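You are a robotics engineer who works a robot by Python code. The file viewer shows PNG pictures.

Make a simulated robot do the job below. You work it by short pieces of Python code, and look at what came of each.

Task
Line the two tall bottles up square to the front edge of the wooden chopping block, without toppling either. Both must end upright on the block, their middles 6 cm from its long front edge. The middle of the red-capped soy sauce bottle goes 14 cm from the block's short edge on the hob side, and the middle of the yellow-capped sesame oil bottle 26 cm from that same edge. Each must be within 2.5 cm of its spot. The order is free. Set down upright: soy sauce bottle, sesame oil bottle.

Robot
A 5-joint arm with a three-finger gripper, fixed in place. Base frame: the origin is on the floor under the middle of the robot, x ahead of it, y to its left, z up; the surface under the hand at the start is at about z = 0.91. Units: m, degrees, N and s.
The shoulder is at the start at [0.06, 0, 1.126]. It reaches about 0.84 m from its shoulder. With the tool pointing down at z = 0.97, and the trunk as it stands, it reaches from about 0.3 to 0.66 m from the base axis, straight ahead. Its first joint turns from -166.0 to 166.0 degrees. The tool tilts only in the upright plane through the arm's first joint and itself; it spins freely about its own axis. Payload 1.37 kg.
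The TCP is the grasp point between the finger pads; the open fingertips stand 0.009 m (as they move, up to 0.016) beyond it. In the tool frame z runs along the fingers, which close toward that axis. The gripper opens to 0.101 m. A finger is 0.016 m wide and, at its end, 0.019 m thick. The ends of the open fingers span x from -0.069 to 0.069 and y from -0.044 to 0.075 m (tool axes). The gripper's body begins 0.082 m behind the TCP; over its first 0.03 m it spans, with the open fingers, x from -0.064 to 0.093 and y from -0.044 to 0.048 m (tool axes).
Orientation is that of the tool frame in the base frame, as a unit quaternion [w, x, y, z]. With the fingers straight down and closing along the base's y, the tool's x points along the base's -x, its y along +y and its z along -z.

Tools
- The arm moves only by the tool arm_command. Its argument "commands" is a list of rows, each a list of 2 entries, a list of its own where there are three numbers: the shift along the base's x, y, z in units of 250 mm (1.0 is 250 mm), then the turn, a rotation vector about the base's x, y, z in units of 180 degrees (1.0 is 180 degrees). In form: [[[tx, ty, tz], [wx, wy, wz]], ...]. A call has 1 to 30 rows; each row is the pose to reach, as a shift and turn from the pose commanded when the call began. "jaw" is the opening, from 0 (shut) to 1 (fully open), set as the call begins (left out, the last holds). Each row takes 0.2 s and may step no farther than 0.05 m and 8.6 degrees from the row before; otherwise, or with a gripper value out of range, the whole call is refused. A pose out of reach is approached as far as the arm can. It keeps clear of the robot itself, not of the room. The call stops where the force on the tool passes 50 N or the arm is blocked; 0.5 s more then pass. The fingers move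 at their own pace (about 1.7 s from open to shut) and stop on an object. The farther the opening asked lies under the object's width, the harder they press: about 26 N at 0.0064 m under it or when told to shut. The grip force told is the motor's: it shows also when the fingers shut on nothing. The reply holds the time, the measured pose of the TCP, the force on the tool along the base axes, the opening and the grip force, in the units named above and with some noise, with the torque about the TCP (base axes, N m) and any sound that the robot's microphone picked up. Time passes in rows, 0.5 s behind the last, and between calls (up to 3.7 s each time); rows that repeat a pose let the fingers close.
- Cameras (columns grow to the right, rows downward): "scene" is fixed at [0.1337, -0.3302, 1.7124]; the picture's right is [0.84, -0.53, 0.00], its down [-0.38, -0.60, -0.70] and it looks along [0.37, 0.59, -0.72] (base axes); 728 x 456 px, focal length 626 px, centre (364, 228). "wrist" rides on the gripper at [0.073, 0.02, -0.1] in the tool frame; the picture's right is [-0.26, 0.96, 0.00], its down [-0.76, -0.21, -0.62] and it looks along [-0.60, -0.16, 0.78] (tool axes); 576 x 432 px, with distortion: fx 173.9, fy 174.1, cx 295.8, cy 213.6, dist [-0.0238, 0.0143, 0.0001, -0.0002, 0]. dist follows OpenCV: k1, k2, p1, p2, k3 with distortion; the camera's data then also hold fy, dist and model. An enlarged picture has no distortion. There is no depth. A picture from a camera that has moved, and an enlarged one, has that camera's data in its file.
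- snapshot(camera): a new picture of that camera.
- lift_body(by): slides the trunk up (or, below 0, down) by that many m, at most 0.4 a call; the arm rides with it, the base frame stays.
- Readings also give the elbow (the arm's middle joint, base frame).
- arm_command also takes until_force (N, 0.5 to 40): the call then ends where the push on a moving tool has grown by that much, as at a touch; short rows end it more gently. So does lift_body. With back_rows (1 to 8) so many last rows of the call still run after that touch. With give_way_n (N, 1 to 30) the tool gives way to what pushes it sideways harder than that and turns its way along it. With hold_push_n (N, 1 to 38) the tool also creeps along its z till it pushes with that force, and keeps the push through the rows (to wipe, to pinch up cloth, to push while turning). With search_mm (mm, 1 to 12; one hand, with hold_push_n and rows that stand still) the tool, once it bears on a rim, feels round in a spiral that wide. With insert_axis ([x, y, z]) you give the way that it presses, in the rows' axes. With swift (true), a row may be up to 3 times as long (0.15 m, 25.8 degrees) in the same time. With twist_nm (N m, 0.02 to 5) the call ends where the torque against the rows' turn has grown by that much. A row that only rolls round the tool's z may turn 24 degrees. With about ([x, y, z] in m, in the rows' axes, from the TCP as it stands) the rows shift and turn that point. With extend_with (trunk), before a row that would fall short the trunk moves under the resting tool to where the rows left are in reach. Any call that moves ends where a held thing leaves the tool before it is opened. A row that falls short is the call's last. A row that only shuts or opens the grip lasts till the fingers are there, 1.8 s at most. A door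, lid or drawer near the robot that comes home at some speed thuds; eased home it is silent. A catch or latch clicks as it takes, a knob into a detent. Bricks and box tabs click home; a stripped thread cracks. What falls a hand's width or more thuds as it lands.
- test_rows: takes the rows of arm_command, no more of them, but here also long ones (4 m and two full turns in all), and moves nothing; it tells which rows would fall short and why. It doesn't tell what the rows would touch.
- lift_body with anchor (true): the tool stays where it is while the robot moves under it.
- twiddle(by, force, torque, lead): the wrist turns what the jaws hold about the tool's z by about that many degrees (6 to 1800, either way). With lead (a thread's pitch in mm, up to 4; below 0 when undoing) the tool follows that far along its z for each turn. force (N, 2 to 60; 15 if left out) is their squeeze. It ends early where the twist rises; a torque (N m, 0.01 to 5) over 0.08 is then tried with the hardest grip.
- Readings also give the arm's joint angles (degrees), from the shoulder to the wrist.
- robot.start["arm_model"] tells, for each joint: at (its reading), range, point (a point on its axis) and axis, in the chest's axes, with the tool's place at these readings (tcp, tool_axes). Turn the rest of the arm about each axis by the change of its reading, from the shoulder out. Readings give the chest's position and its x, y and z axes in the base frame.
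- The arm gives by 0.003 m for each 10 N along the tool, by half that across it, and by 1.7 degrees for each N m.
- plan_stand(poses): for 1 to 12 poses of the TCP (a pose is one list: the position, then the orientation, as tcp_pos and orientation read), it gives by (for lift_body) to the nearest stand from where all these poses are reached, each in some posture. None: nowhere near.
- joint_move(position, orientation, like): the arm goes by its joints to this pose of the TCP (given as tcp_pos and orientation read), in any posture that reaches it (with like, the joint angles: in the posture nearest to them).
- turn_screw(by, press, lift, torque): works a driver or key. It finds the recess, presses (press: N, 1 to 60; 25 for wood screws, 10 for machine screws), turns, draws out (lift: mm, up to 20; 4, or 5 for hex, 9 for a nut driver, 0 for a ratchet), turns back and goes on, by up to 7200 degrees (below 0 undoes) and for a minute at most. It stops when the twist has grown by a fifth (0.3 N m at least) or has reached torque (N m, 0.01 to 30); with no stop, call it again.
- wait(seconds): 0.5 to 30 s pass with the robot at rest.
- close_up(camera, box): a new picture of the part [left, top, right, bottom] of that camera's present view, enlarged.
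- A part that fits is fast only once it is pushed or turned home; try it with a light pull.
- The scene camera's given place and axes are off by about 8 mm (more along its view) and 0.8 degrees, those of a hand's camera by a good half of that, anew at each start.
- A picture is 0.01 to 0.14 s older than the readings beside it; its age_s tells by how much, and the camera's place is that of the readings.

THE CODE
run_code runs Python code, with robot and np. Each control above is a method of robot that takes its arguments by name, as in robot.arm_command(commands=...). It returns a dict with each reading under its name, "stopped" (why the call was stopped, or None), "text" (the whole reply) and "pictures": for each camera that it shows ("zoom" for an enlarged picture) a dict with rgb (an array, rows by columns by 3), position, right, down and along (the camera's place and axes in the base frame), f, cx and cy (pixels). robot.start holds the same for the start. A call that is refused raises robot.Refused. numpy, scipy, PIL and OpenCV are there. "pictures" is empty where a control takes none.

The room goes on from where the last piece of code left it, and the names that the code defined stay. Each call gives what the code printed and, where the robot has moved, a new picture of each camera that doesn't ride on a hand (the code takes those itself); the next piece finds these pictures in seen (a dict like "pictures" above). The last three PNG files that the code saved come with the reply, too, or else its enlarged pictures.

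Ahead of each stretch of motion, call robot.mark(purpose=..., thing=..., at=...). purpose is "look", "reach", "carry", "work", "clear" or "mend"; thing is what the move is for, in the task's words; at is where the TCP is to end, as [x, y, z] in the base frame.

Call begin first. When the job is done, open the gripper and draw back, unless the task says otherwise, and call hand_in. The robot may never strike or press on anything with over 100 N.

Request:
begin()

```text
The code runs in /workdir/runs/start0.
t: 0.0
tcp_pos: [0.3403, 0.2633, 1.2484]
orientation: [0.0, 0.0, 1.0, -0.001]
force: [0.1, -0.4, 0.2]
moment: [-0.03, -0.01, 0.0]
gripper_width: 0.0984
gripper_force: 0.1
joint angles: [-43.1, 15.1, 0.0, 73.6, 0.0, 91.3, 43.1]
elbow: [0.1483, 0.0828, 1.4412]
trunk travel left (down, up): [-0.525, 0.065]
chest position: [0.0004, 0.0005, 1.1261]
chest axes: [[1.0, -0.0002, 0.0004], [0.0002, 1.0, -0.0013], [-0.0004, 0.0013, 1.0]]
at 0 s; pictures: scene
```

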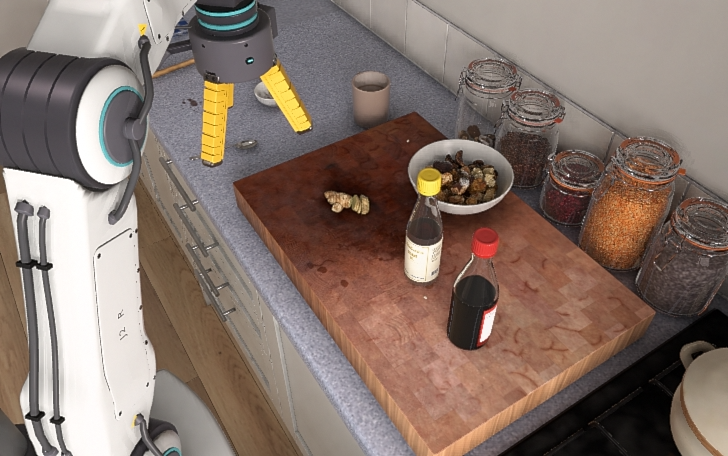

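```python
import json
from PIL import Image
s=robot.start
for k,v in s.items():
    if k not in('pictures','text'): print(k,v)
for k,p in s['pictures'].items():
    print(k,{a:b for a,b in p.items() if a!='rgb'})
w=robot.snapshot(camera='wrist')
print(w['text'])
W0=w['pictures']['wrist']
print({a:b for a,b in W0.items() if a!='rgb'})
Image.fromarray(W0['rgb']).resize((1152,864),Image.LANCZOS).save('w0.png')
S0=s['pictures']['scene']
Image.fromarray(S0['rgb']).resize((1456,912),Image.LANCZOS).save('s0.png')
z=robot.close_up(camera='scene',box=[360,150,560,370])
Z0=z['pictures']['zoom']
print({a:b for a,b in Z0.items() if a!='rgb'},Z0['rgb'].shape)
Image.fromarray(Z0['rgb']).save('z0.png')
```

```text
stopped None
t 0.0
tcp_pos [0.3403, 0.2633, 1.2484]
orientation [0.0, 0.0, 1.0, -0.001]
force [0.1, -0.4, 0.2]
moment [-0.03, -0.01, 0.0]
gripper_width 0.0984
gripper_force 0.1
joint angles [-43.1, 15.1, 0.0, 73.6, 0.0, 91.3, 43.1]
elbow [0.1483, 0.0828, 1.4412]
trunk travel left (down, up) [-0.525, 0.065]
chest position [0.0004, 0.0005, 1.1261]
chest axes [[1.0, -0.0002, 0.0004], [0.0002, 1.0, -0.0013], [-0.0004, 0.0013, 1.0]]
arm_model {'at': [-43.07, 15.06, 0.0, 73.61, 0.0, 91.31, 43.08], 'range': [[-164.0, 164.0], [-84.0, 118.0], [0.0, 0.0], [2.0, 147.0], [0.0, 0.0], [-115.0, 115.0], [-172.0, 172.0]], 'point': [[0.0604, -0.0013, -0.1563], [0.0605, -0.0015, 0.0001], [0.0798, 0.0164, 0.0979], [0.1494, 0.0811, 0.3172], [0.2104, 0.138, 0.3542], [0.3411, 0.2602, 0.3584], [0.3411, 0.2603, 0.2884]], 'axis': [[-0.0004, 0.0013, -1.0], [-0.6829, 0.7305, 0.0013], [0.0, 0.0, 0.0], [-0.6829, 0.7305, 0.0013], [0.0, 0.0, 0.0], [-0.6829, 0.7305, 0.0013], [-0.0002, 0.0015, -1.0]], 'slides': [False, False, False, False, False, False, False], 'tcp': [0.341, 0.2606, 0.1235], 'tool_axes': [[-1.0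, 0.0002, 0.0002], [0.0002, 1.0, 0.0015], [-0.0002, 0.0015, -1.0]]}
scene {'position': array([ 0.1337, -0.3302,  1.7124]), 'right': array([ 0.8449, -0.5349,  0.    ]), 'down': array([-0.3828, -0.6045, -0.6986]), 'along': array([ 0.3737,  0.5902, -0.7155]), 'f': 626.4, 'cx': 364.0, 'cy': 228.0, 'age_s': 0.118}
wrist {'position': array([0.2654, 0.2845, 1.3495]), 'right': array([ 0.2654,  0.9642, -0.0024]), 'down': array([ 0.7562, -0.2066,  0.6209]), 'along': array([ 0.5981, -0.1666, -0.7839]), 'f': 173.9, 'cx': 295.8, 'cy': 213.6, 'fy': 174.1, 'dist': array([-0.0238,  0.0143,  0.0001, -0.0002,  0.    ]), 'model': 'radial', 'age_s': 0.124}
taken
{'position': array([0.2654, 0.2845, 1.3495]), 'right': array([ 0.2654,  0.9642, -0.0024]), 'down': array([ 0.7562, -0.2066,  0.6209]), 'along': array([ 0.5981, -0.1666, -0.7839]), 'f': 173.9, 'cx': 295.8, 'cy': 213.6, 'fy': 174.1, 'dist': array([-0.0238,  0.0143,  0.0001, -0.0002,  0.    ]), 'model': 'radial', 'age_s': 0.124}
{'position': array([ 0.1337, -0.3302,  1.7124]), 'right': array([ 0.8449, -0.5349,  0.    ]), 'down': array([-0.3828, -0.6045, -0.6986]), 'along': array([ 0.3737,  0.5902, -0.7155]), 'f': 1298.4, 'cx': 165.0, 'cy': 161.7, 'age_s': 0.118} (456, 728, 3)
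at 0 s; pictures: w0.png, s0.png, z0.png
```

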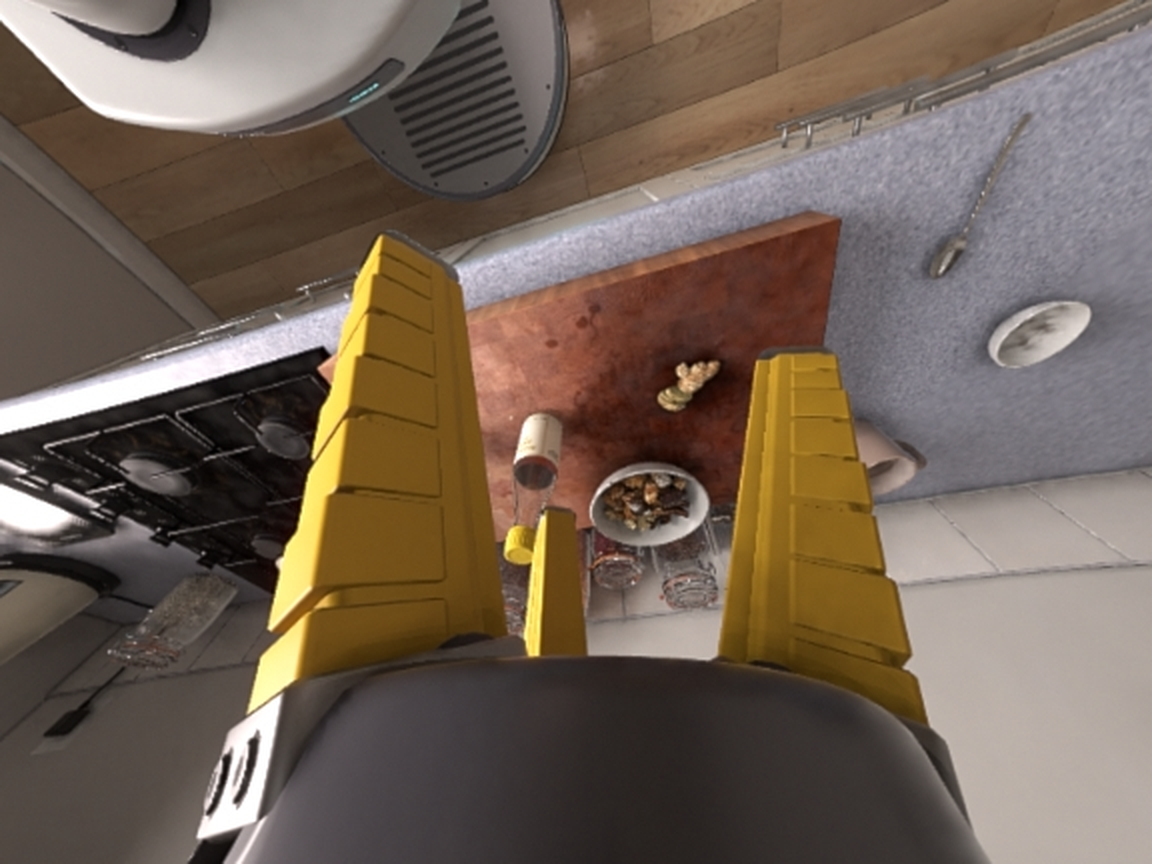

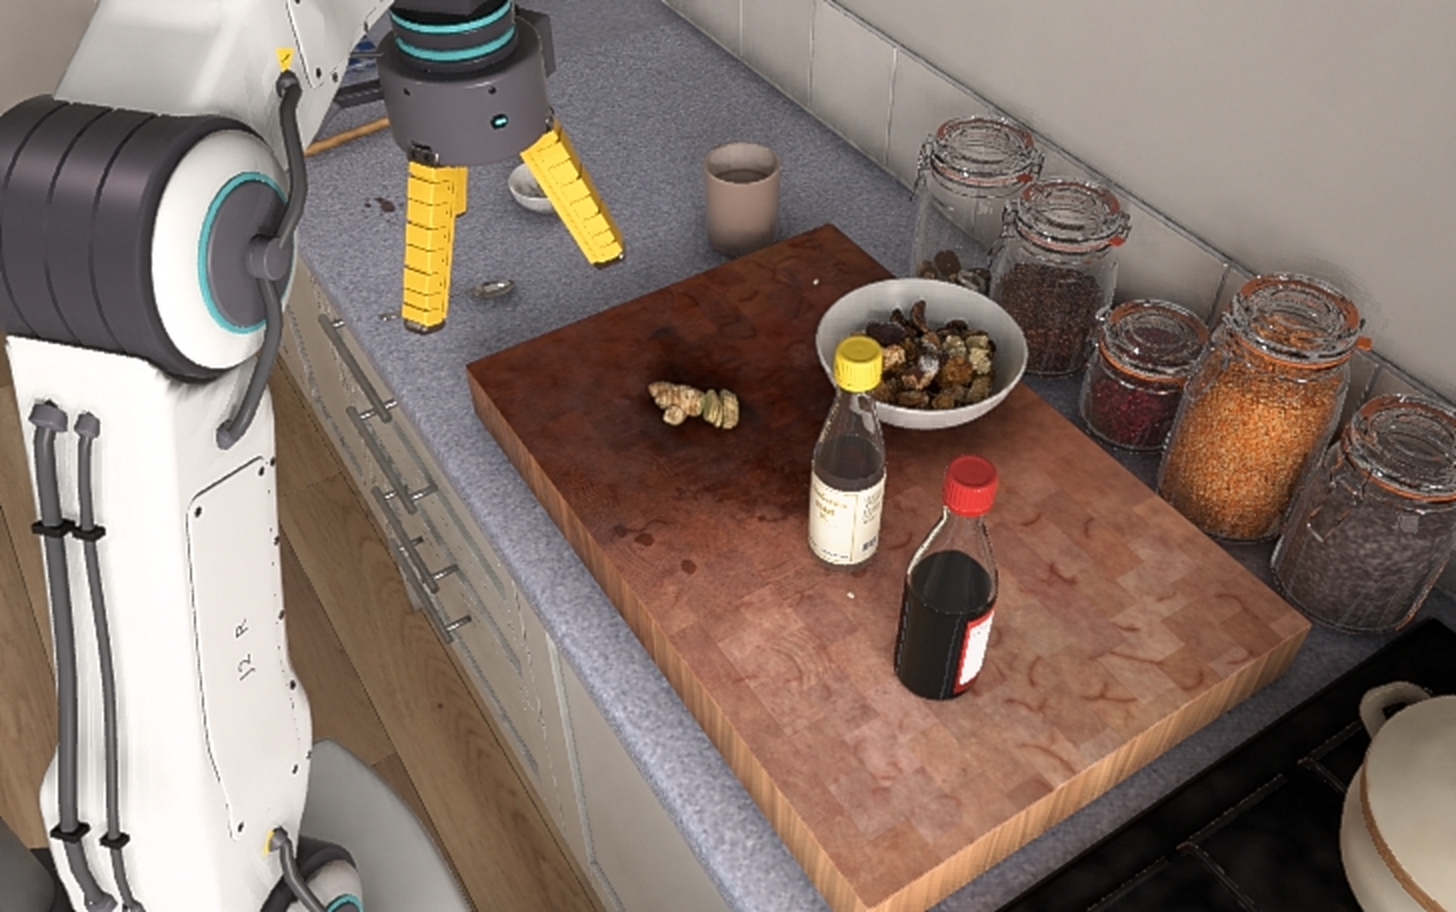

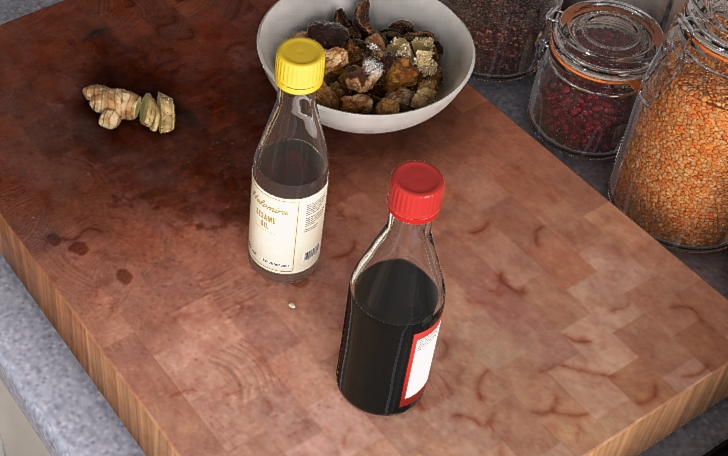

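```python
import cv2
def ray(P,u,v):
    if 'dist' in P and P.get('dist') is not None:
        K=np.array([[P['f'],0,P['cx']],[0,P['fy'],P['cy']],[0,0,1]])
        x,y=cv2.undistortPoints(np.array([[[u,v]]],float),K,np.array(P['dist']))[0,0]
    else:
        x=(u-P['cx'])/P['f'];y=(v-P['cy'])/P.get('fy',P['f'])
    d=P['along']+x*P['right']+y*P['down']
    return np.array(P['position']),d/np.linalg.norm(d)
def onz(P,u,v,z):
    o,d=ray(P,u,v);return o+d*(z-o[2])/d[2]
def proj(P,X):
    r=np.array(X)-P['position'];c=np.array([r@P['right'],r@P['down'],r@P['along']])
    x,y=c[0]/c[2],c[1]/c[2]
    if 'dist' in P and P.get('dist') is not None:
        k1,k2,p1,p2,k3=P['dist'];r2=x*x+y*y;f=1+k1*r2+k2*r2*r2
        x,y=x*f+2*p1*x*y+p2*(r2+2*x*x),y*f+p1*(r2+2*y*y)+2*p2*x*y
    return np.array([P['cx']+P['f']*x,P['cy']+P.get('fy',P['f'])*y])
def tri(rs):
    A=np.zeros((3,3));b=np.zeros(3)
    for o,d in rs:
        M=np.eye(3)-np.outer(d,d);A+=M;b+=M@o
    X=np.linalg.solve(A,b)
    return X,[np.linalg.norm(np.cross(X-o,d)) for o,d in rs]
def zoom(cam,box,name):
    z=robot.close_up(camera=cam,box=box)['pictures']['zoom']
    Image.fromarray(z['rgb']).save(name);return z
ZA=zoom('scene',[200,140,330,230],'a.png')
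ZB=zoom('scene',[370,366,510,456],'b.png')
ZC=zoom('scene',[590,270,720,360],'c.png')
for Z in(ZA,ZB,ZC):print(Z['f'],Z['cx'],Z['cy'])
for z in (0.91,0.93,0.95,0.96):
    print(z,[onz(S0,u,v,z).round(3) for u,v in[(233.5,182.5),(415,112),(655,312.5),(435,454)]])
```

```text
3173.9 865.6 445.9
3173.9 -21.1 -699.2
3173.9 -1110.4 -212.8
0.91 [array([0.406, 0.57 , 0.91 ]), array([0.837, 0.571, 0.91 ]), array([ 0.842, -0.072,  0.91 ]), array([ 0.408, -0.072,  0.91 ])]
0.93 [array([0.399, 0.547, 0.93 ]), array([0.819, 0.549, 0.93 ]), array([ 0.824, -0.079,  0.93 ]), array([ 0.402, -0.078,  0.93 ])]
0.95 [array([0.392, 0.525, 0.95 ]), array([0.801, 0.526, 0.95 ]), array([ 0.806, -0.085,  0.95 ]), array([ 0.395, -0.085,  0.95 ])]
0.96 [array([0.389, 0.514, 0.96 ]), array([0.793, 0.515, 0.96 ]), array([ 0.798, -0.088,  0.96 ]), array([ 0.391, -0.088,  0.96 ])]
at 0 s; pictures: a.png, b.png, c.png
```

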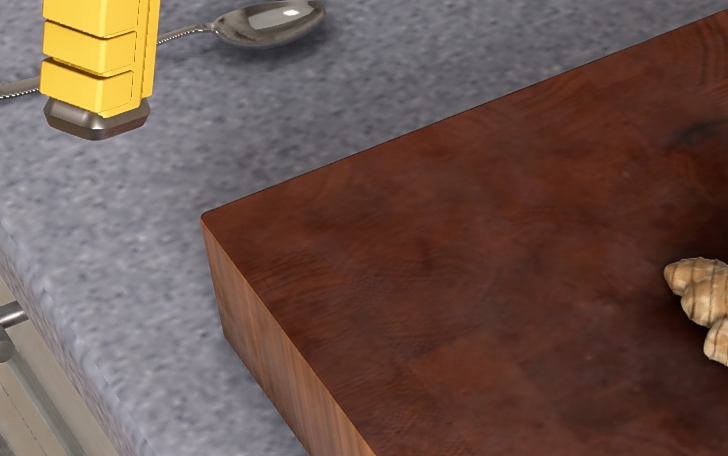

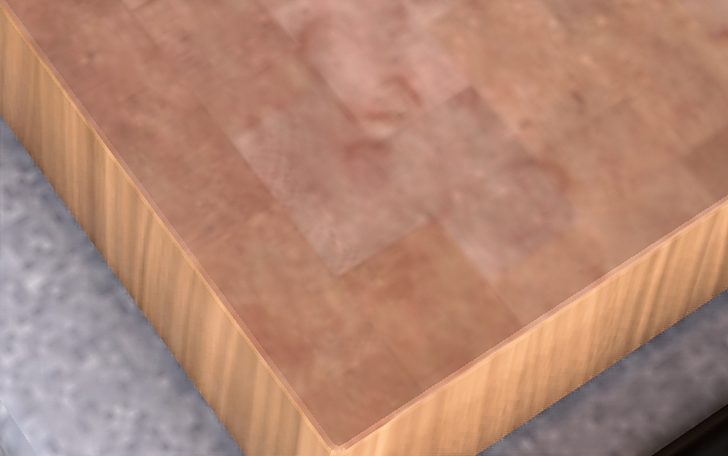

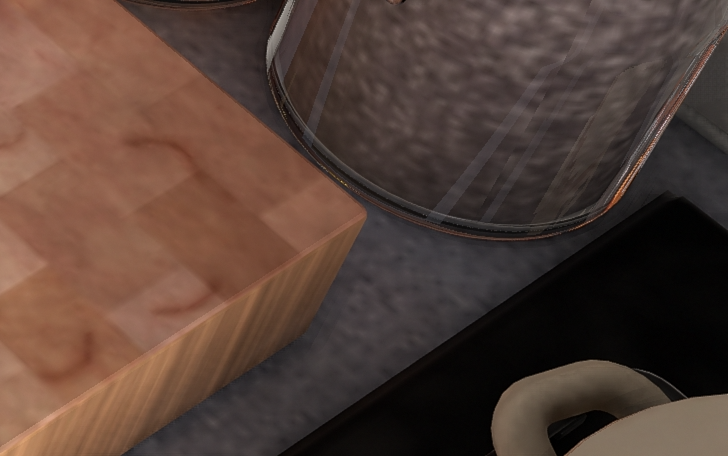

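```python
WA=zoom('wrist',[370,80,466,152],'a.png')
WB=zoom('wrist',[225,190,345,300],'b.png')
WC=zoom('wrist',[120,140,216,212],'c.png')
for Z in(WA,WB,WC):print({a:b for a,b in Z.items() if a!='rgb'},Z['rgb'].shape)
```

```text
{'position': array([0.2654, 0.2845, 1.3495]), 'right': array([ 0.2654,  0.9642, -0.0024]), 'down': array([ 0.7562, -0.2066,  0.6209]), 'along': array([ 0.5981, -0.1666, -0.7839]), 'f': 1030.6, 'cx': -442.7, 'cy': 800.5, 'age_s': 0.124} (435, 576, 3)
{'position': array([0.2654, 0.2845, 1.3495]), 'right': array([ 0.2654,  0.9642, -0.0024]), 'down': array([ 0.7562, -0.2066,  0.6209]), 'along': array([ 0.5981, -0.1666, -0.7839]), 'f': 684.6, 'cx': 330.8, 'cy': 92.9, 'age_s': 0.124} (435, 576, 3)
{'position': array([0.2654, 0.2845, 1.3495]), 'right': array([ 0.2654,  0.9642, -0.0024]), 'down': array([ 0.7562, -0.2066,  0.6209]), 'along': array([ 0.5981, -0.1666, -0.7839]), 'f': 1030.6, 'cx': 1050.7, 'cy': 442.2, 'age_s': 0.124} (435, 576, 3)
at 0 s; pictures: a.png, b.png, c.png
```

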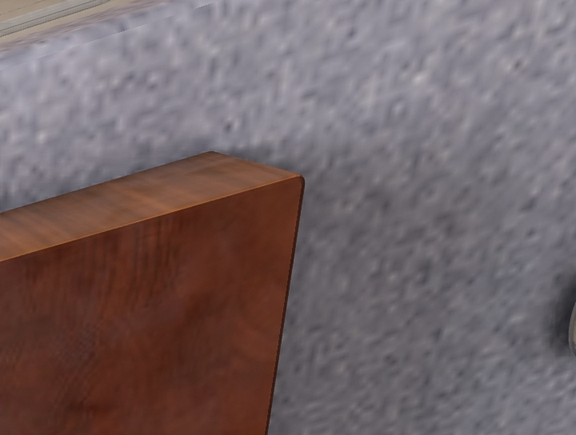

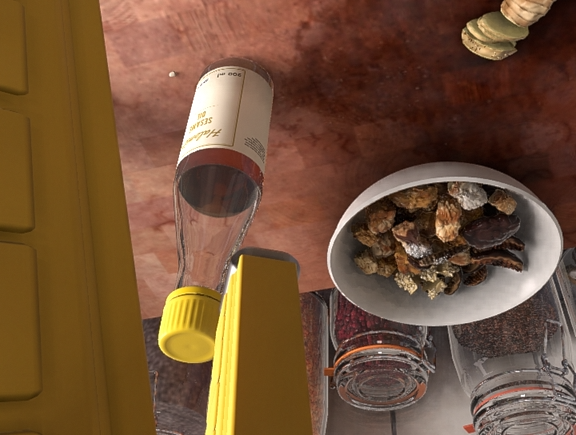

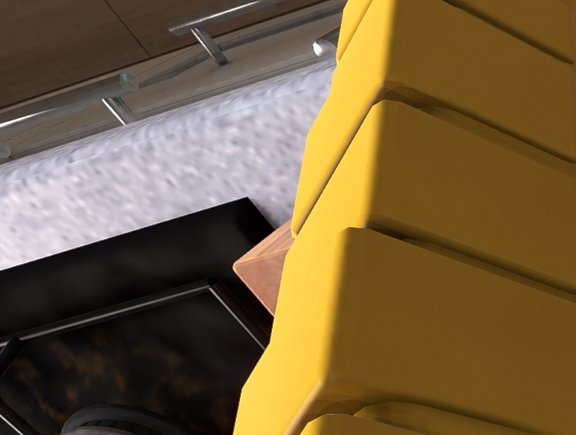

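```python
pairs={'FLtop':((ZA,201,215),(WA,304,177)),'FLbot':((ZA,224,337),(WA,211,151)),'FRtop':((ZB,337,450),(WC,232,266)),
'seed':((Z0,292,305),(WB,172,74)),'ycap':((Z0,300,51),(WB,188,342))}
for k,(a,b) in pairs.items():
    X,e=tri([ray(*a),ray(*b)]);print(k,X.round(4),np.round(e,4))
ZR=zoom('scene',[425,222,525,356],'a.png')
ZY=zoom('scene',[385,162,475,292],'b.png')
for Z in(ZR,ZY):print(Z['f'],Z['cx'],Z['cy'])
WD=zoom('wrist',[270,130,366,202],'c.png')
```

```text
FLtop [0.3777 0.4963 0.9755] [0.0049 0.0049]
FLbot [0.3767 0.4951 0.9183] [0.0049 0.0049]
FRtop [ 0.3792 -0.0942  0.9764] [0.0053 0.0053]
seed [0.5118 0.1048 0.977 ] [0.0054 0.0054]
ycap [0.5313 0.1442 1.1753] [0.006 0.006]
2131.7 -13.7 20.4
2197.3 132.5 231.5
at 0 s; pictures: a.png, b.png, c.png
```

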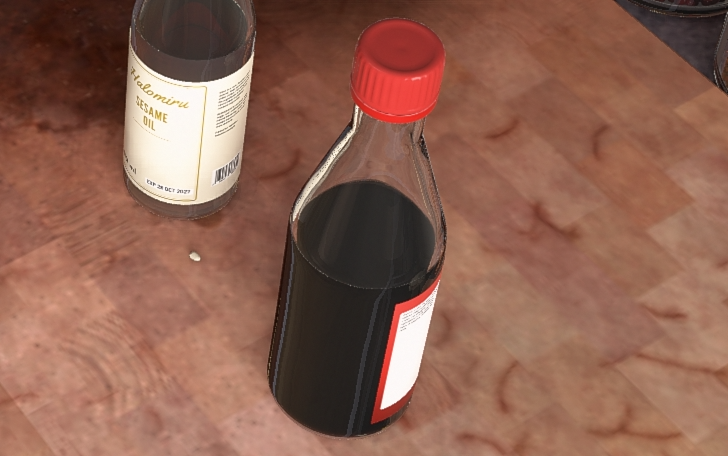

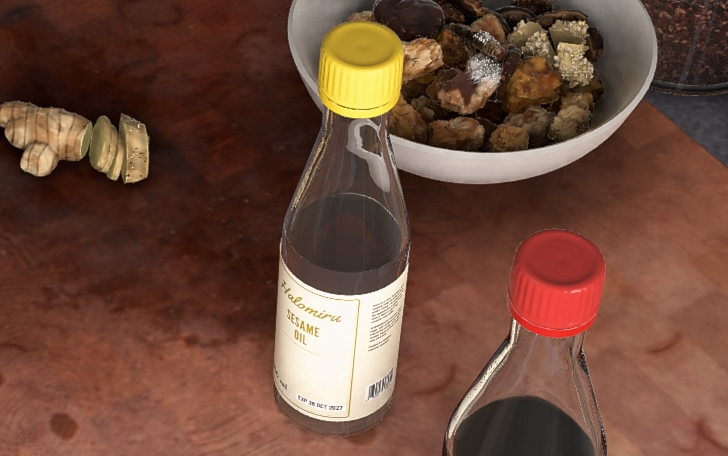

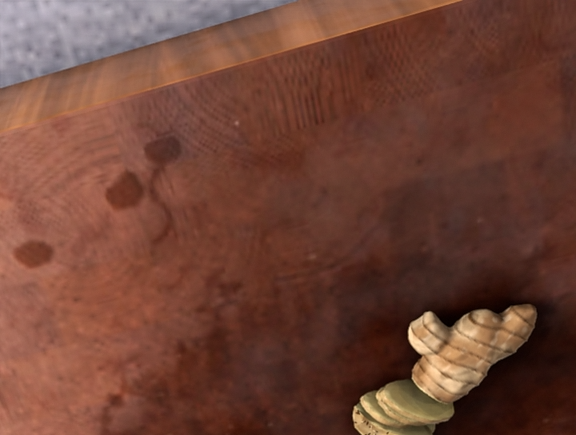

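```python
ZG=zoom('scene',[170,10,340,175],'a.png')
ZS=zoom('scene',[290,180,430,310],'b.png')
WG=zoom('wrist',[150,100,440,330],'c.png')
for Z in(ZG,ZS,WG):print(Z['f'],Z['cx'],Z['cy'])
```

```text
1731.2 665.2 602.5
2197.3 378.0 168.4
326.6 289.3 214.9
at 0 s; pictures: a.png, b.png, c.png
```

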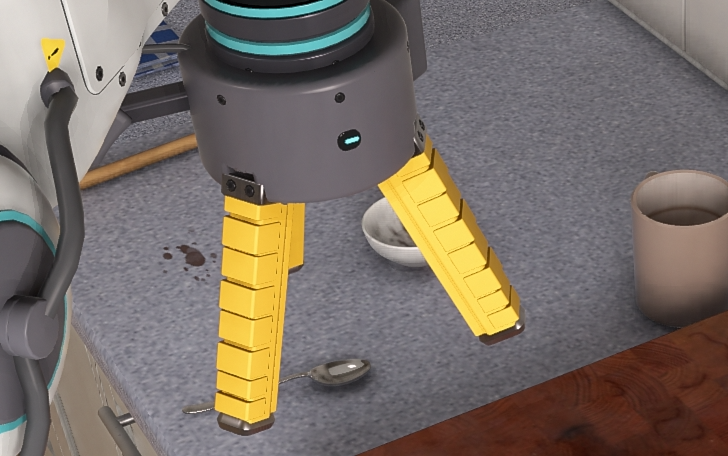

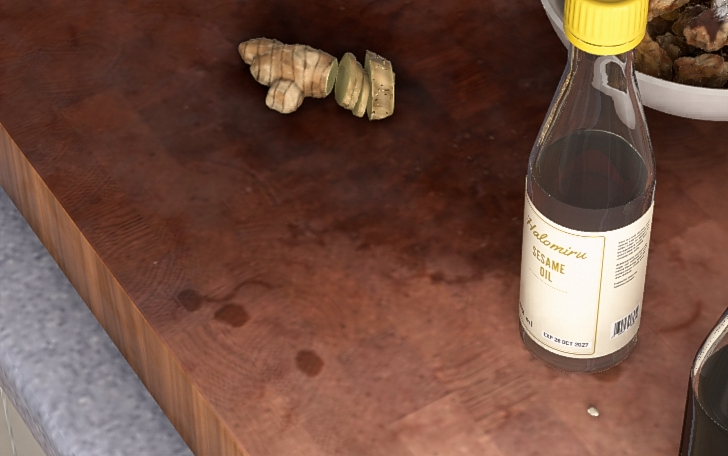

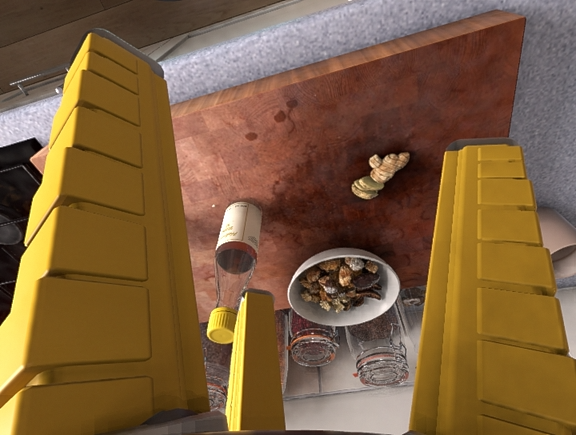

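```python
from scipy.optimize import least_squares
from scipy.spatial.transform import Rotation as R
def qR(q): return R.from_quat([q[1],q[2],q[3],q[0]])
def corrS(P,c):
    Q=dict(P);r=R.from_rotvec(c[3:6]);Q['position']=P['position']+c[:3]
    for k in('right','down','along'):Q[k]=r.apply(P[k])
    return Q
def corrW(P,c):
    # correction in the camera's own axes
    M=np.array([P['right'],P['down'],P['along']]).T
    return corrS(P,np.r_[M@c[:3],M@c[3:6]])
obs={ # name: list of (cam kind, picture,u,v)
'FL':[('s',ZA,201,215),('w',WA,304,177)],'FLb':[('s',ZA,224,337),('w',WA,211,151)],'FR':[('s',ZB,337,450),('w',WC,232,266)],
'seed':[('s',ZS,593,411),('w',WB,172.5,74)],'st1':[('s',ZS,189.5,299),('w',WD,162,150)],'st2':[('s',ZS,231.5,315),('w',WD,124.5,190)],'st3':[('s',ZS,309,362.5),('w',WD,33,253.5)],
'ycap':[('s',ZY,361.5,46),('w',WB,188,342)],'BR':[('s',ZC,367,213)]}
plane=['FL','FR','seed','st1','st2','st3','BR']
sil=[(ZG,181,60,416,100),(ZG,205,25,370,22)]
def solve(obs,plane,extra=None,verbose=True):
    names=list(obs)
    X0=[]
    for n in names:
        o=obs[n]
        X0.append(tri([ray(*a[1:]) for a in o])[0] if len(o)>1 else onz(*o[0][1:],0.975))
    def un(p): return p[:6],p[6:12],p[12],dict(zip(names,p[13:].reshape(-1,3)))
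    def res(p):
        cs,cw,zb,X=un(p);r=[cs[:3]/0.006,cs[3:]/np.radians(0.55),cw[:3]/0.0035,cw[3:]/np.radians(0.35)]
        for n in names:
            for k,P,u,v in obs[n]:
                Q=corrS(P,cs) if k=='s' else corrW(P,cw)
                sig=(0.0006 if k=='s' else 0.0015)*P['f']
                r.append((proj(Q,X[n])-[u,v])/sig)
        r.append([(X[n][2]-zb)/0.0005 for n in plane])
        r.append((X['FL'][:2]-X['FLb'][:2])/0.001)
        r.append([(X['FLb'][2]-0.91)/0.005])
        r.append([(X['FL']-X['FR'])@(X['BR']-X['FR'])/0.6/0.002])
        for P,u1,v1,u2,v2 in sil:
            Q=corrS(P,cs);ds=[]
            for u,v in((u1,v1),(u2,v2)):
                o,d=ray(Q,u,v);n=np.array([-d[1],d[0]]);n/=np.linalg.norm(n);ds.append(n@(np.array([0.3403,0.2633])-o[:2]))
            r.append([(ds[0]+ds[1])/2/0.0015])
        if extra: r.append(extra(cs,cw,zb,X))
        return np.concatenate([np.ravel(a) for a in r])
    so=least_squares(res,np.r_[np.zeros(12),0.975,np.ravel(X0)],x_scale=0.01)
    cs,cw,zb,X=un(so.x)
    cov=np.linalg.inv(so.jac.T@so.jac);sd=np.sqrt(np.diag(cov))
    if verbose:
        print('cost',so.cost,'cs',cs[:3].round(4),np.degrees(cs[3:]).round(2),'cw',cw[:3].round(4),np.degrees(cw[3:]).round(2),'zb',round(zb,4),sd[12].round(4))
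        for i,n in enumerate(names):print(n,X[n].round(4),sd[13+3*i:16+3*i].round(4))
    return cs,cw,zb,X
cs,cw,zb,X=solve(obs,plane)
def fitb(cs,zb,P,top,sils,basepts):
    Q=corrS(P,cs)
    def res(p):
        x,y,h,rb=p
        r=list(proj(Q,[x,y,h])-top)
        for u,v in sils:
            o,d=ray(Q,u,v);n=np.array([-d[1],d[0]]);n/=np.linalg.norm(n);r.append((abs(n@(p[:2]-o[:2]))-rb)*2500)
        for u,v in basepts:
            r.append((np.linalg.norm(onz(Q,u,v,zb+0.002)[:2]-p[:2])-rb+0.001)*2500)
        return r
    g=onz(Q,*top,1.17)
    so=least_squares(res,[g[0],g[1],1.17,0.03]);return so.x,np.round(so.fun,1)
print('red',fitb(cs,zb,ZR,(400,48),[(268,368),(286,250),(445,265)],[(340,437),(300,425),(385,428)]))
print('yel',fitb(cs,zb,ZY,(361.5,46),[(274,380),(279,270),(409,270),(394,395)],[(330,436),(295,425),(370,427)]))
for n,P,a,b,z in(('red',ZR,(353,55),(446,60),1.16),('yel',ZY,(320,55),(403,55),1.165)):
    Q=corrS(P,cs);print(n,'cap dia',np.linalg.norm(onz(Q,*a,z)-onz(Q,*b,z)))
```

```text
cost 5.470640569535591 cs [-0.001  -0.0083 -0.0072] [0.53 0.36 0.06] cw [0.0026 0.0023 0.0009] [-0.04 -0.13 -0.04] zb 0.9731 0.0036
FL [0.3766 0.4984 0.973 ] [0.0027 0.0048 0.0036]
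FLb [0.3761 0.4986 0.9135] [0.0028 0.0048 0.004 ]
FR [ 0.3778 -0.0962  0.9732] [0.0033 0.0036 0.0037]
seed [0.511  0.1046 0.9732] [0.0034 0.0034 0.0037]
st1 [0.3981 0.2517 0.9732] [0.0027 0.0035 0.0036]
st2 [0.4091 0.234  0.973 ] [0.0027 0.0035 0.0036]
st3 [0.424  0.1924 0.9731] [0.0028 0.0034 0.0036]
ycap [0.531  0.1437 1.172 ] [0.0028 0.0032 0.003 ]
BR [ 0.7735 -0.0963  0.9731] [0.0061 0.0042 0.0037]
red (array([0.52238805, 0.01954452, 1.17136862, 0.02989547]), array([ 1.8,  0.3, -0.3, -1.4,  1.8, -0.8,  1.4, -0.8]))
yel (array([0.53156289, 0.14382085, 1.17210535, 0.02622812]), array([ 0.7,  0.1, -1. ,  0. ,  0.9,  0.2, -0.2,  1.1, -0.9]))
red cap dia 0.03243379189265087
yel cap dia 0.031006902454879068
at 0 s; pictures: none, as the robot has not moved
```

```python
cmd=np.array([0.3403,0.2633,1.2484])
def bez(pts,n,ease=True):
    pts=np.array(pts,float);from math import comb
    m=len(pts)-1;t=np.linspace(0,1,400)
    C=sum(comb(m,i)*((1-t)**(m-i)*t**i)[:,None]*pts[i] for i in range(m+1))
    s=np.r_[0,np.cumsum(np.linalg.norm(np.diff(C,axis=0),axis=1))];s/=s[-1]
    u=np.arange(1,n+1)/n
    if ease:u=0.5-0.5*np.cos(np.pi*u)
    return np.array([np.interp(u,s,C[:,k]) for k in range(3)]).T
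def rows(path): return [[list(map(float,(p-cmd)/0.25)),[0,0,0]] for p in path]
def go(path,**k):
    global cmd
    r=robot.arm_command(commands=rows(path),**k)
    print(r['text'])
    cmd=np.array(path[-1]) if not r['stopped'] else np.array(r['tcp_pos'])
    return r
path1=bez([cmd,[0.45,0.195,1.25],[0.528,0.146,1.24],[0.531,0.144,1.207]],10)
print(path1.round(3))
print(robot.test_rows(commands=rows(path1))['text'])
print(robot.test_rows(commands=rows(np.array([[0.531,0.144,1.207],[0.531,0.144,1.158],[0.531,0.144,1.18],[0.4375,0.163,1.18],[0.4375,0.163,1.158],[0.4375,0.163,1.22],[0.522,0.02,1.22],[0.522,0.02,1.158],[0.438,0.043,1.18],[0.438,0.043,1.158],[0.438,0.043,1.25]])))['text'])
```

```text
[[0.345 0.26  1.248]
 [0.36  0.251 1.249]
 [0.382 0.237 1.248]
 [0.41  0.22  1.248]
 [0.441 0.2   1.245]
 [0.472 0.181 1.241]
 [0.499 0.164 1.235]
 [0.52  0.151 1.225]
 [0.53  0.145 1.213]
 [0.531 0.144 1.207]]
every row is in reach
every row is in reach
at 0 s; pictures: scene
```

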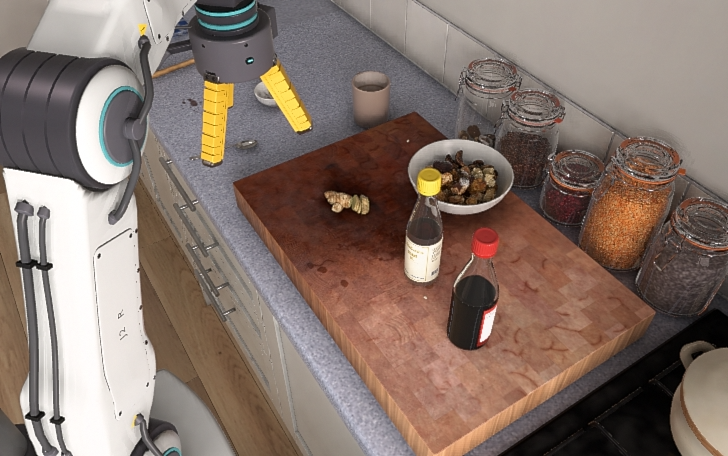

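```python
robot.mark(purpose='reach',thing='sesame oil bottle',at=[0.531,0.144,1.158])
r1=go(path1,jaw=0.7)
W1=robot.snapshot(camera='wrist')['pictures']['wrist']
Image.fromarray(W1['rgb']).resize((1152,864),Image.LANCZOS).save('a.png')
W1z=zoom('wrist',[216,150,376,270],'b.png')
print({a:b for a,b in W1z.items() if a!='rgb'})
S1z=zoom('scene',[350,60,550,260],'c.png')
print(proj(corrW(W1z,cw),X['ycap']),proj(corrW(W1,cw),[0.5224,0.0195,1.171])*2)
```

```text
t: 3.1
tcp_pos: [0.5306, 0.1434, 1.2088]
orientation: [0.0, 0.0, 1.0, -0.001]
force: [-0.1, -0.3, 0.2]
moment: [0.02, 0.01, 0.0]
gripper_width: 0.0698
gripper_force: 2.2
joint angles: [-16.8, 38.2, 0.0, 43.0, 0.0, 98.8, 16.8]
elbow: [0.2855, 0.068, 1.3707]
joints allow a turn about the tool's z of: [150.0, -180.0]
trunk travel left (down, up): [-0.525, 0.065]
chest position: [0.0011, 0.0017, 1.1255]
chest axes: [[1.0, 0.0, -0.0002], [0.0, 1.0, -0.0011], [0.0002, 0.0011, 1.0]]
{'position': array([0.4576, 0.1629, 1.3083]), 'right': array([ 2.645e-01,  9.644e-01, -9.000e-04]), 'down': array([ 0.7559, -0.2068,  0.6212]), 'along': array([ 0.5989, -0.165 , -0.7836]), 'f': 622.0, 'cx': 287.0, 'cy': 230.5, 'age_s': 0.121}
[282.17571697 118.04809203] [340.71663328 408.51486961]
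at 3 s; pictures: scene, a.png, b.png, c.png
```

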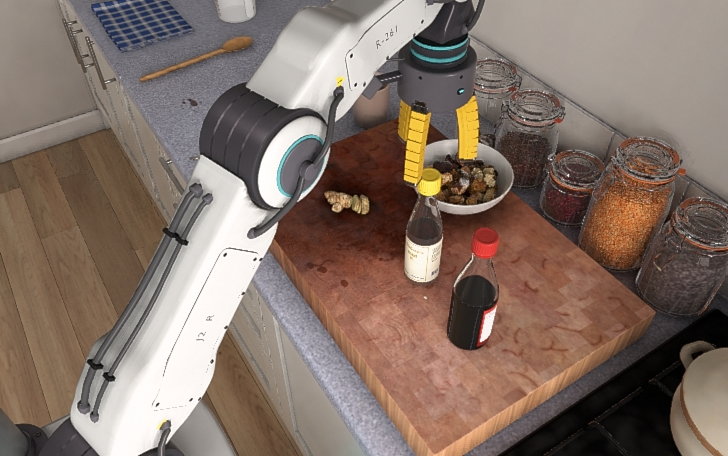

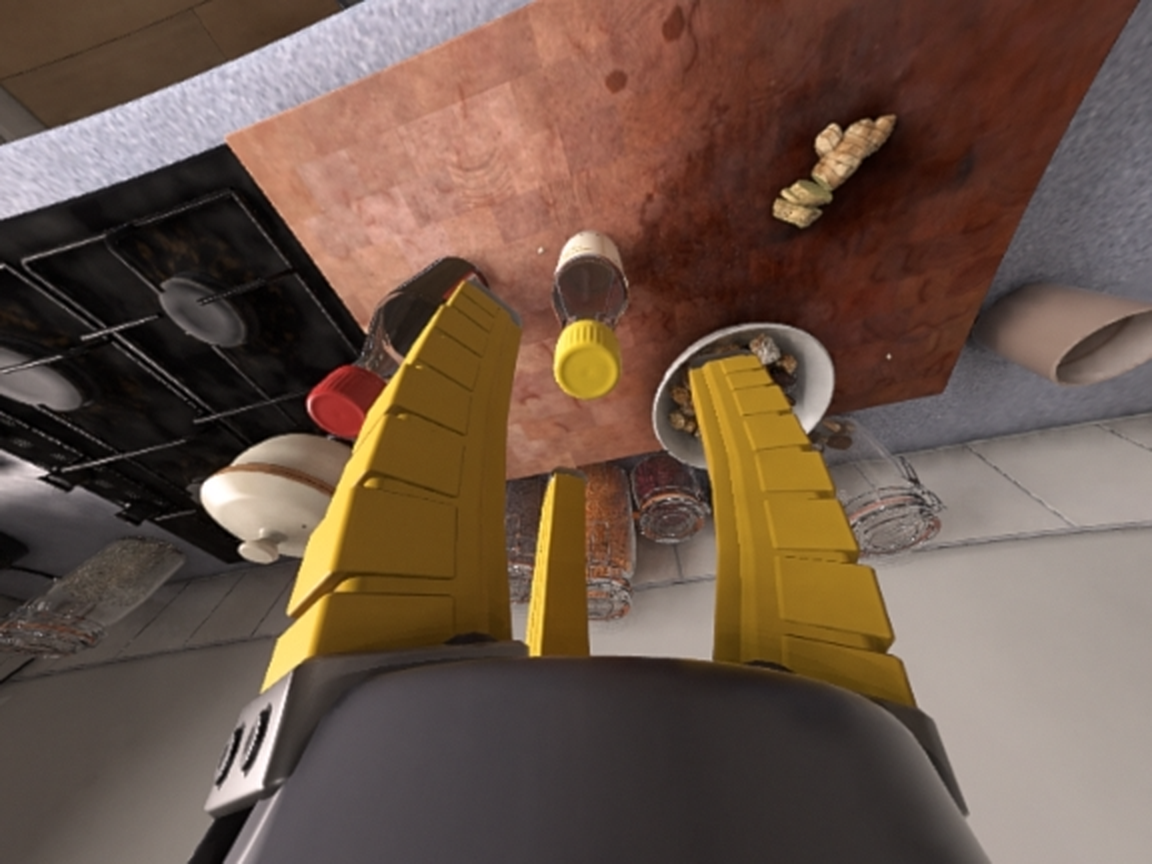

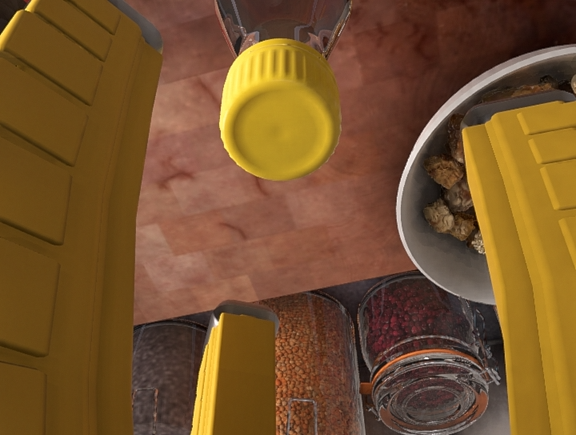

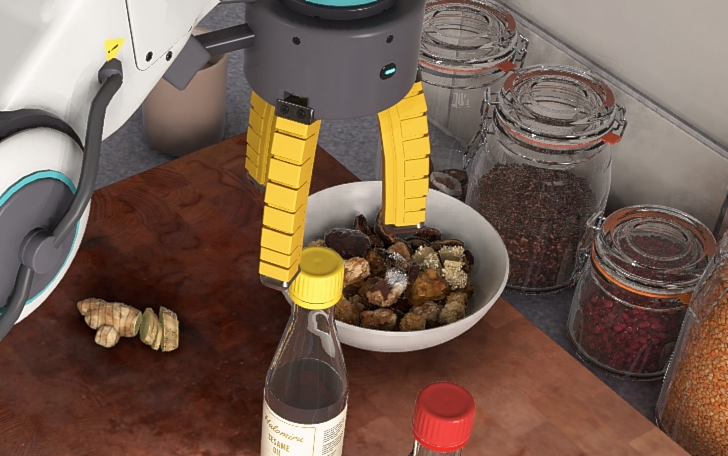

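```python
W1a=zoom('wrist',[90,30,210,120],'a.png')
W1b=zoom('wrist',[240,0,440,150],'b.png')
W1c=zoom('wrist',[130,110,290,230],'c.png')
for Z,ns in((W1a,['FR']),(W1b,['st2','st3','seed']),(W1c,['seed'])):
    print(Z['position'],[proj(corrW(Z,cw),X[n]).round(1) for n in ns])
print(proj(corrW(W1c,cw),[0.5224,0.0195,1.171]))
```

```text
[0.4576 0.1629 1.3083] [array([104.1, 178.4])]
[0.4576 0.1629 1.3083] [array([282. ,  24.9]), array([198.1, 105.9]), array([ 89.3, 354.6])]
[0.4576 0.1629 1.3083] [array([507.6,  50.7])]
[145.62962112 340.80584721]
at 3 s; pictures: a.png, b.png, c.png
```

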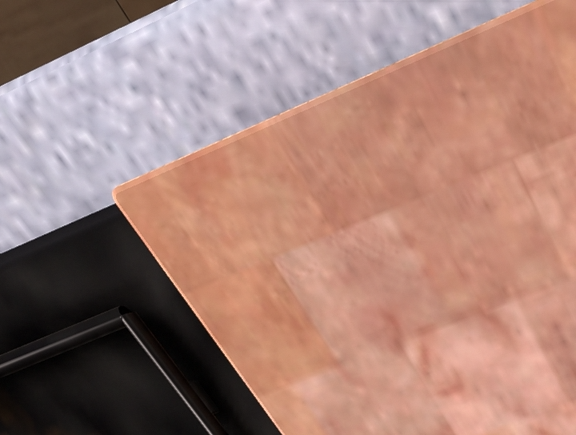

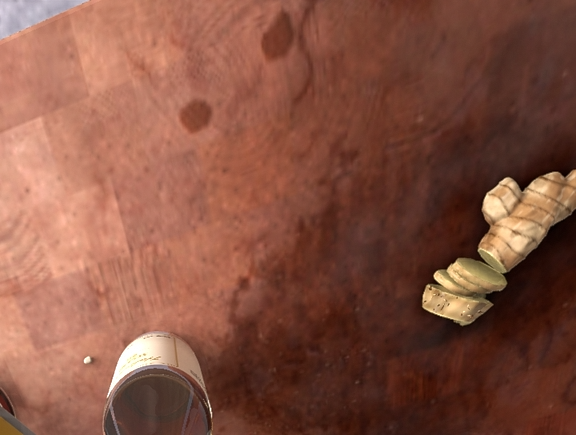

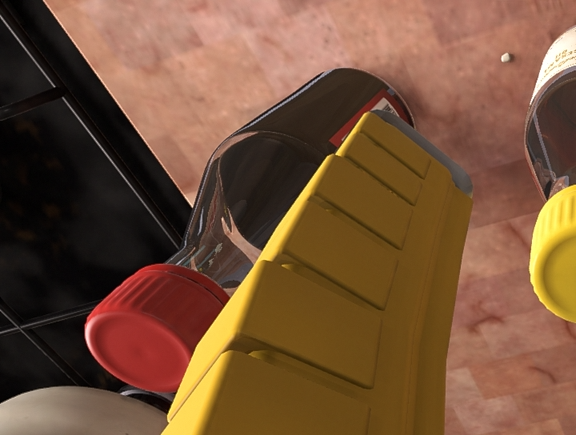

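```python
obs['FR'].append(('w',W1a,112,192));obs['st2'].append(('w',W1b,277,37));obs['st3'].append(('w',W1b,196,115));obs['seed'].append(('w',W1b,88,360))
obs['ycap'].append(('w',W1z,280,129))
obs['rcap']=[('s',ZR,400,48),('w',W1c,137,349)]
obs['BL']=[('s',S0,415.3,111.8),('w',W1,471.5,196)]
obs['seed2']=[('s',S0,407.3,140.7),('w',W1,444.3,177.8)]
obs['tile']=[('s',ZB,340,275),('w',W1a,275,261)]
plane2=plane+['BL','seed2','tile']
cs,cw,zb,X=solve(obs,plane2)
print('red',fitb(cs,zb,ZR,(400,48),[(268,368),(286,250),(445,265)],[(340,437),(300,425),(385,428)]))
print('yel',fitb(cs,zb,ZY,(361.5,46),[(274,380),(279,270),(409,270),(394,395)],[(330,436),(295,425),(370,427)]))
# overlay the tool axis in wrist and scene close-ups
from PIL import ImageDraw
def over(P,pts,name):
    im=Image.fromarray(P['rgb']).copy();d=ImageDraw.Draw(im)
    for p,c in pts:
        u,v=proj(P,p);d.ellipse([u-2,v-2,u+2,v+2],fill=c)
    im.save(name)
t=np.array([0.531,0.144,1.2075])
pts=[(t+[0,0,-k*0.01],'blue') for k in range(-1,6)]+[(t+[0.035*np.cos(a),0.035*np.sin(a),-0.013],'red') for a in np.radians([90,210,330])]+[(X['ycap'],'green')]
over(corrW(W1z,cw),pts,'a.png');over(corrS(S1z,cs),pts,'b.png')
```

```text
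cost 11.924842827315185 cs [-0.0017 -0.0154 -0.0026] [0.6  0.41 0.17] cw [ 0.0051  0.0019 -0.0006] [-0.01 -0.13 -0.08] zb 0.9684 0.0027
FL [0.3771 0.5041 0.9683] [0.0021 0.0033 0.0027]
FLb [0.3766 0.5041 0.9085] [0.0022 0.0033 0.0029]
FR [ 0.379  -0.0988  0.9685] [0.0019 0.0031 0.0027]
seed [0.5138 0.1047 0.9686] [0.0019 0.003  0.0028]
st1 [0.3993 0.254  0.9685] [0.0019 0.0031 0.0027]
st2 [0.4105 0.2354 0.9683] [0.0019 0.0031 0.0027]
st3 [0.4254 0.1938 0.9684] [0.0019 0.003  0.0027]
ycap [0.5346 0.1446 1.1698] [0.0016 0.0029 0.0028]
BR [ 0.7798 -0.0982  0.9684] [0.0029 0.0032 0.0028]
rcap [0.5238 0.0175 1.1714] [0.0016 0.0029 0.0027]
BL [0.778  0.5037 0.9684] [0.0029 0.0037 0.0028]
seed2 [0.7097 0.4316 0.9685] [0.0025 0.0034 0.0028]
tile [ 0.4072 -0.0625  0.9684] [0.0019 0.0031 0.0027]
red (array([0.52565529, 0.01866773, 1.16909423, 0.03033281]), array([ 1.4,  0.3, -0.1, -1.4,  1.7, -0.8,  1.6, -1.1]))
yel (array([0.53470864, 0.14466567, 1.1699279 , 0.02657529]), array([ 0.2,  0. , -0.8, -0. ,  0.9, -0. , -0.2,  1.2, -1.1]))
at 3 s; pictures: a.png, b.png
```

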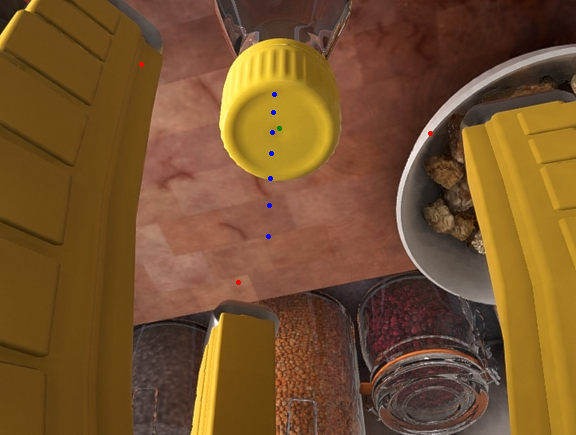

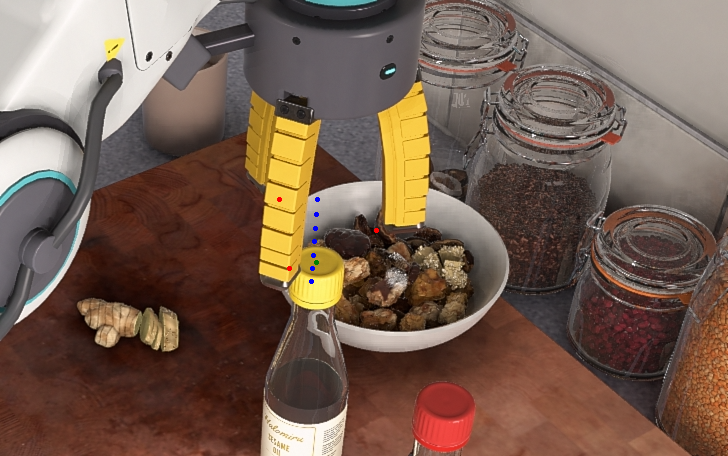

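```python
F1=zoom('wrist',[215,125,287,179],'a.png')
F2=zoom('wrist',[330,160,402,214],'b.png')
F3=zoom('wrist',[250,215,322,269],'c.png')
for Z in(F1,F2,F3):print(Z['f'],Z['cx'],Z['cy'])
```

```text
1379.9 645.9 709.0
1373.8 -270.5 429.1
1386.1 366.3 -9.2
at 3 s; pictures: a.png, b.png, c.png
```

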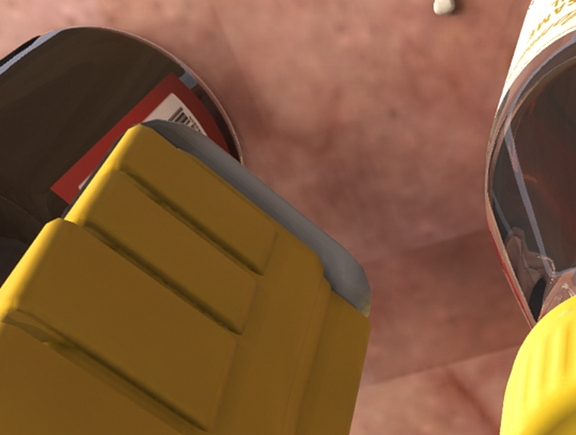

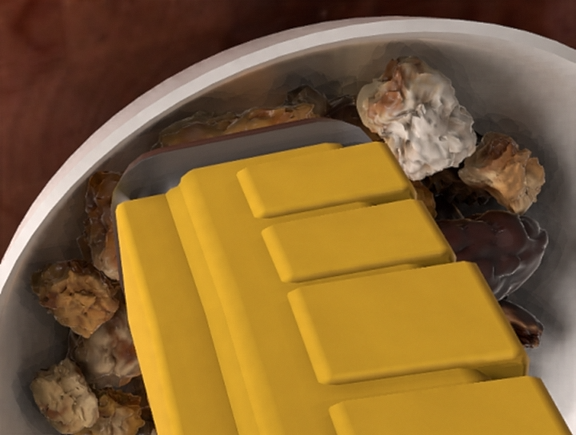

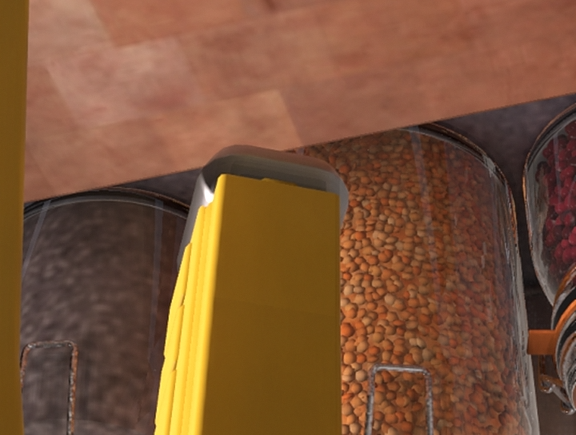

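```python
tips=[(F1,370,319,-30,1),(F2,117,206,90,-1),(F3,218,174,210,1),(F3,338,194,210,-1)]
Tn=W1['position']-np.array([-0.073,0.02,0.1])
def tipres(cw,ret=False):
    def f(p):
        r=[]
        for P,u,v,a,s in tips:
            a=np.radians(a);xy=p[0]*np.array([np.cos(a),np.sin(a)])+s*p[2]*np.array([-np.sin(a),np.cos(a)])
            r+=list((proj(corrW(P,cw),Tn+[-xy[0],xy[1],-p[1]])-[u,v])/4)
        return np.array(r+[(p[1]-0.009)/0.003,(p[2]-0.007)/0.001,(p[0]-0.037)/0.003])
    p=np.array([0.037,0.009,0.007])
    for i in range(3):
        r0=f(p);J=np.array([(f(p+1e-6*e)-r0)/1e-6 for e in np.eye(3)]).T;p=p-np.linalg.lstsq(J,r0,rcond=None)[0]
    return (p,f(p)) if ret else f(p)
print(Tn,tipres(np.zeros(6),True),tipres(cw,True))
cs2,cw2,zb2,X2=solve(obs,plane2,extra=lambda cs,cw,zb,X:tipres(cw))
print(tipres(cw2,True))
print('red',fitb(cs2,zb2,ZR,(400,48),[(268,368),(286,250),(445,265)],[(340,437),(300,425),(385,428)]))
```

```text
[0.5306 0.1429 1.2083] (array([0.03747826, 0.00683403, 0.00658653]), array([ 1.1703227 ,  0.40022801,  1.42333302, -0.54635491,  1.2407923 ,
       -0.15816425,  0.34119815,  0.114858  , -0.7219895 , -0.41346566,
        0.1594195 ])) (array([0.03653963, 0.00323613, 0.00748373]), array([-11.34655721,  -0.48193241, -13.77660036,  -2.11320043,
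       -12.10441057,  -0.62729043,  -8.27060557,   0.53020174,
        -1.92129039,   0.48372749,  -0.1534564 ]))
cost 13.96608905345358 cs [-0.0029 -0.0194 -0.004 ] [0.59 0.48 0.18] cw [0.0008 0.     0.0003] [ 0.01 -0.16 -0.11] zb 0.9667 0.0022
FL [0.3748 0.4998 0.9667] [0.0016 0.0013 0.0023]
FLb [0.3742 0.4997 0.907 ] [0.0017 0.0014 0.0026]
FR [ 0.3768 -0.1029  0.9669] [0.0014 0.001  0.0023]
seed [0.5115 0.1006 0.9669] [0.0014 0.0008 0.0023]
st1 [0.397  0.2498 0.9668] [0.0015 0.0009 0.0023]
st2 [0.4083 0.2313 0.9666] [0.0014 0.0008 0.0022]
st3 [0.4232 0.1897 0.9667] [0.0014 0.0007 0.0023]
ycap [0.5326 0.1406 1.1679] [0.0011 0.0004 0.0022]
BR [ 0.7772 -0.1024  0.9667] [0.0025 0.0012 0.0023]
rcap [0.5217 0.0134 1.1695] [0.0011 0.0007 0.0022]
BL [0.7752 0.499  0.9667] [0.0024 0.0019 0.0023]
seed2 [0.7071 0.4272 0.9668] [0.0021 0.0015 0.0023]
tile [ 0.405  -0.0666  0.9667] [0.0014 0.001  0.0023]
(array([0.03735138, 0.00673888, 0.00669736]), array([ 0.10484617,  0.29325712,  0.06409387, -0.51844578, -0.04907867,
       -0.19318273, -0.37419835,  0.25260765, -0.75370751, -0.30264055,
        0.11712631]))
red (array([0.52344321, 0.0145198 , 1.16748025, 0.03034041]), array([ 1.2,  0.2,  0. , -1.4,  1.6, -0.8,  1.7, -1.1]))
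at 3 s; pictures: none, as the robot has not moved
```

```python
cs,cw,zb,X=cs2,cw2,zb2,X2
gY=np.array([0.533,0.1415,1.155])
r=go(bez([cmd,[0.533,0.1415,1.19],gY],5))
r=go([gY],jaw=0.0)
W2z=zoom('wrist',[200,150,392,294],'a.png')
S2z=zoom('scene',[370,110,510,300],'b.png')
```

```text
t: 4.6
tcp_pos: [0.5327, 0.1397, 1.1559]
orientation: [0.0, 0.0, 1.0, -0.001]
force: [-0.2, 0.6, -0.8]
moment: [-0.02, 0.01, 0.04]
gripper_width: 0.0698
gripper_force: 2.2
joint angles: [-16.3, 36.1, 0.0, 58.7, 0.0, 85.3, 16.4]
elbow: [0.2781, 0.0644, 1.3781]
joints allow a turn about the tool's z of: [150.0, -180.0]
trunk travel left (down, up): [-0.525, 0.065]
chest position: [0.0011, 0.0017, 1.1255]
chest axes: [[1.0, 0.0, -0.0002], [0.0, 1.0, -0.0011], [0.0002, 0.0011, 1.0]]
t: 5.9
tcp_pos: [0.5331, 0.1397, 1.1561]
orientation: [-0.001, 0.0, 1.0, -0.001]
force: [0.4, -0.2, -0.5]
mean force: [-0.13, 0.19, 0.18]
moment: [0.05, 0.0, 0.02]
gripper_width: 0.0246
gripper_force: 27.0
joint angles: [-16.3, 36.2, 0.0, 58.3, 0.0, 85.5, 16.4]
elbow: [0.2773, 0.0627, 1.3792]
joints allow a turn about the tool's z of: [150.0, -180.0]
trunk travel left (down, up): [-0.525, 0.065]
chest position: [0.0011, 0.0017, 1.1255]
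chest axes: [[1.0, 0.0, -0.0002], [0.0, 1.0, -0.0011], [0.0002, 0.0011, 1.0]]
at 6 s; pictures: scene, a.png, b.png
```

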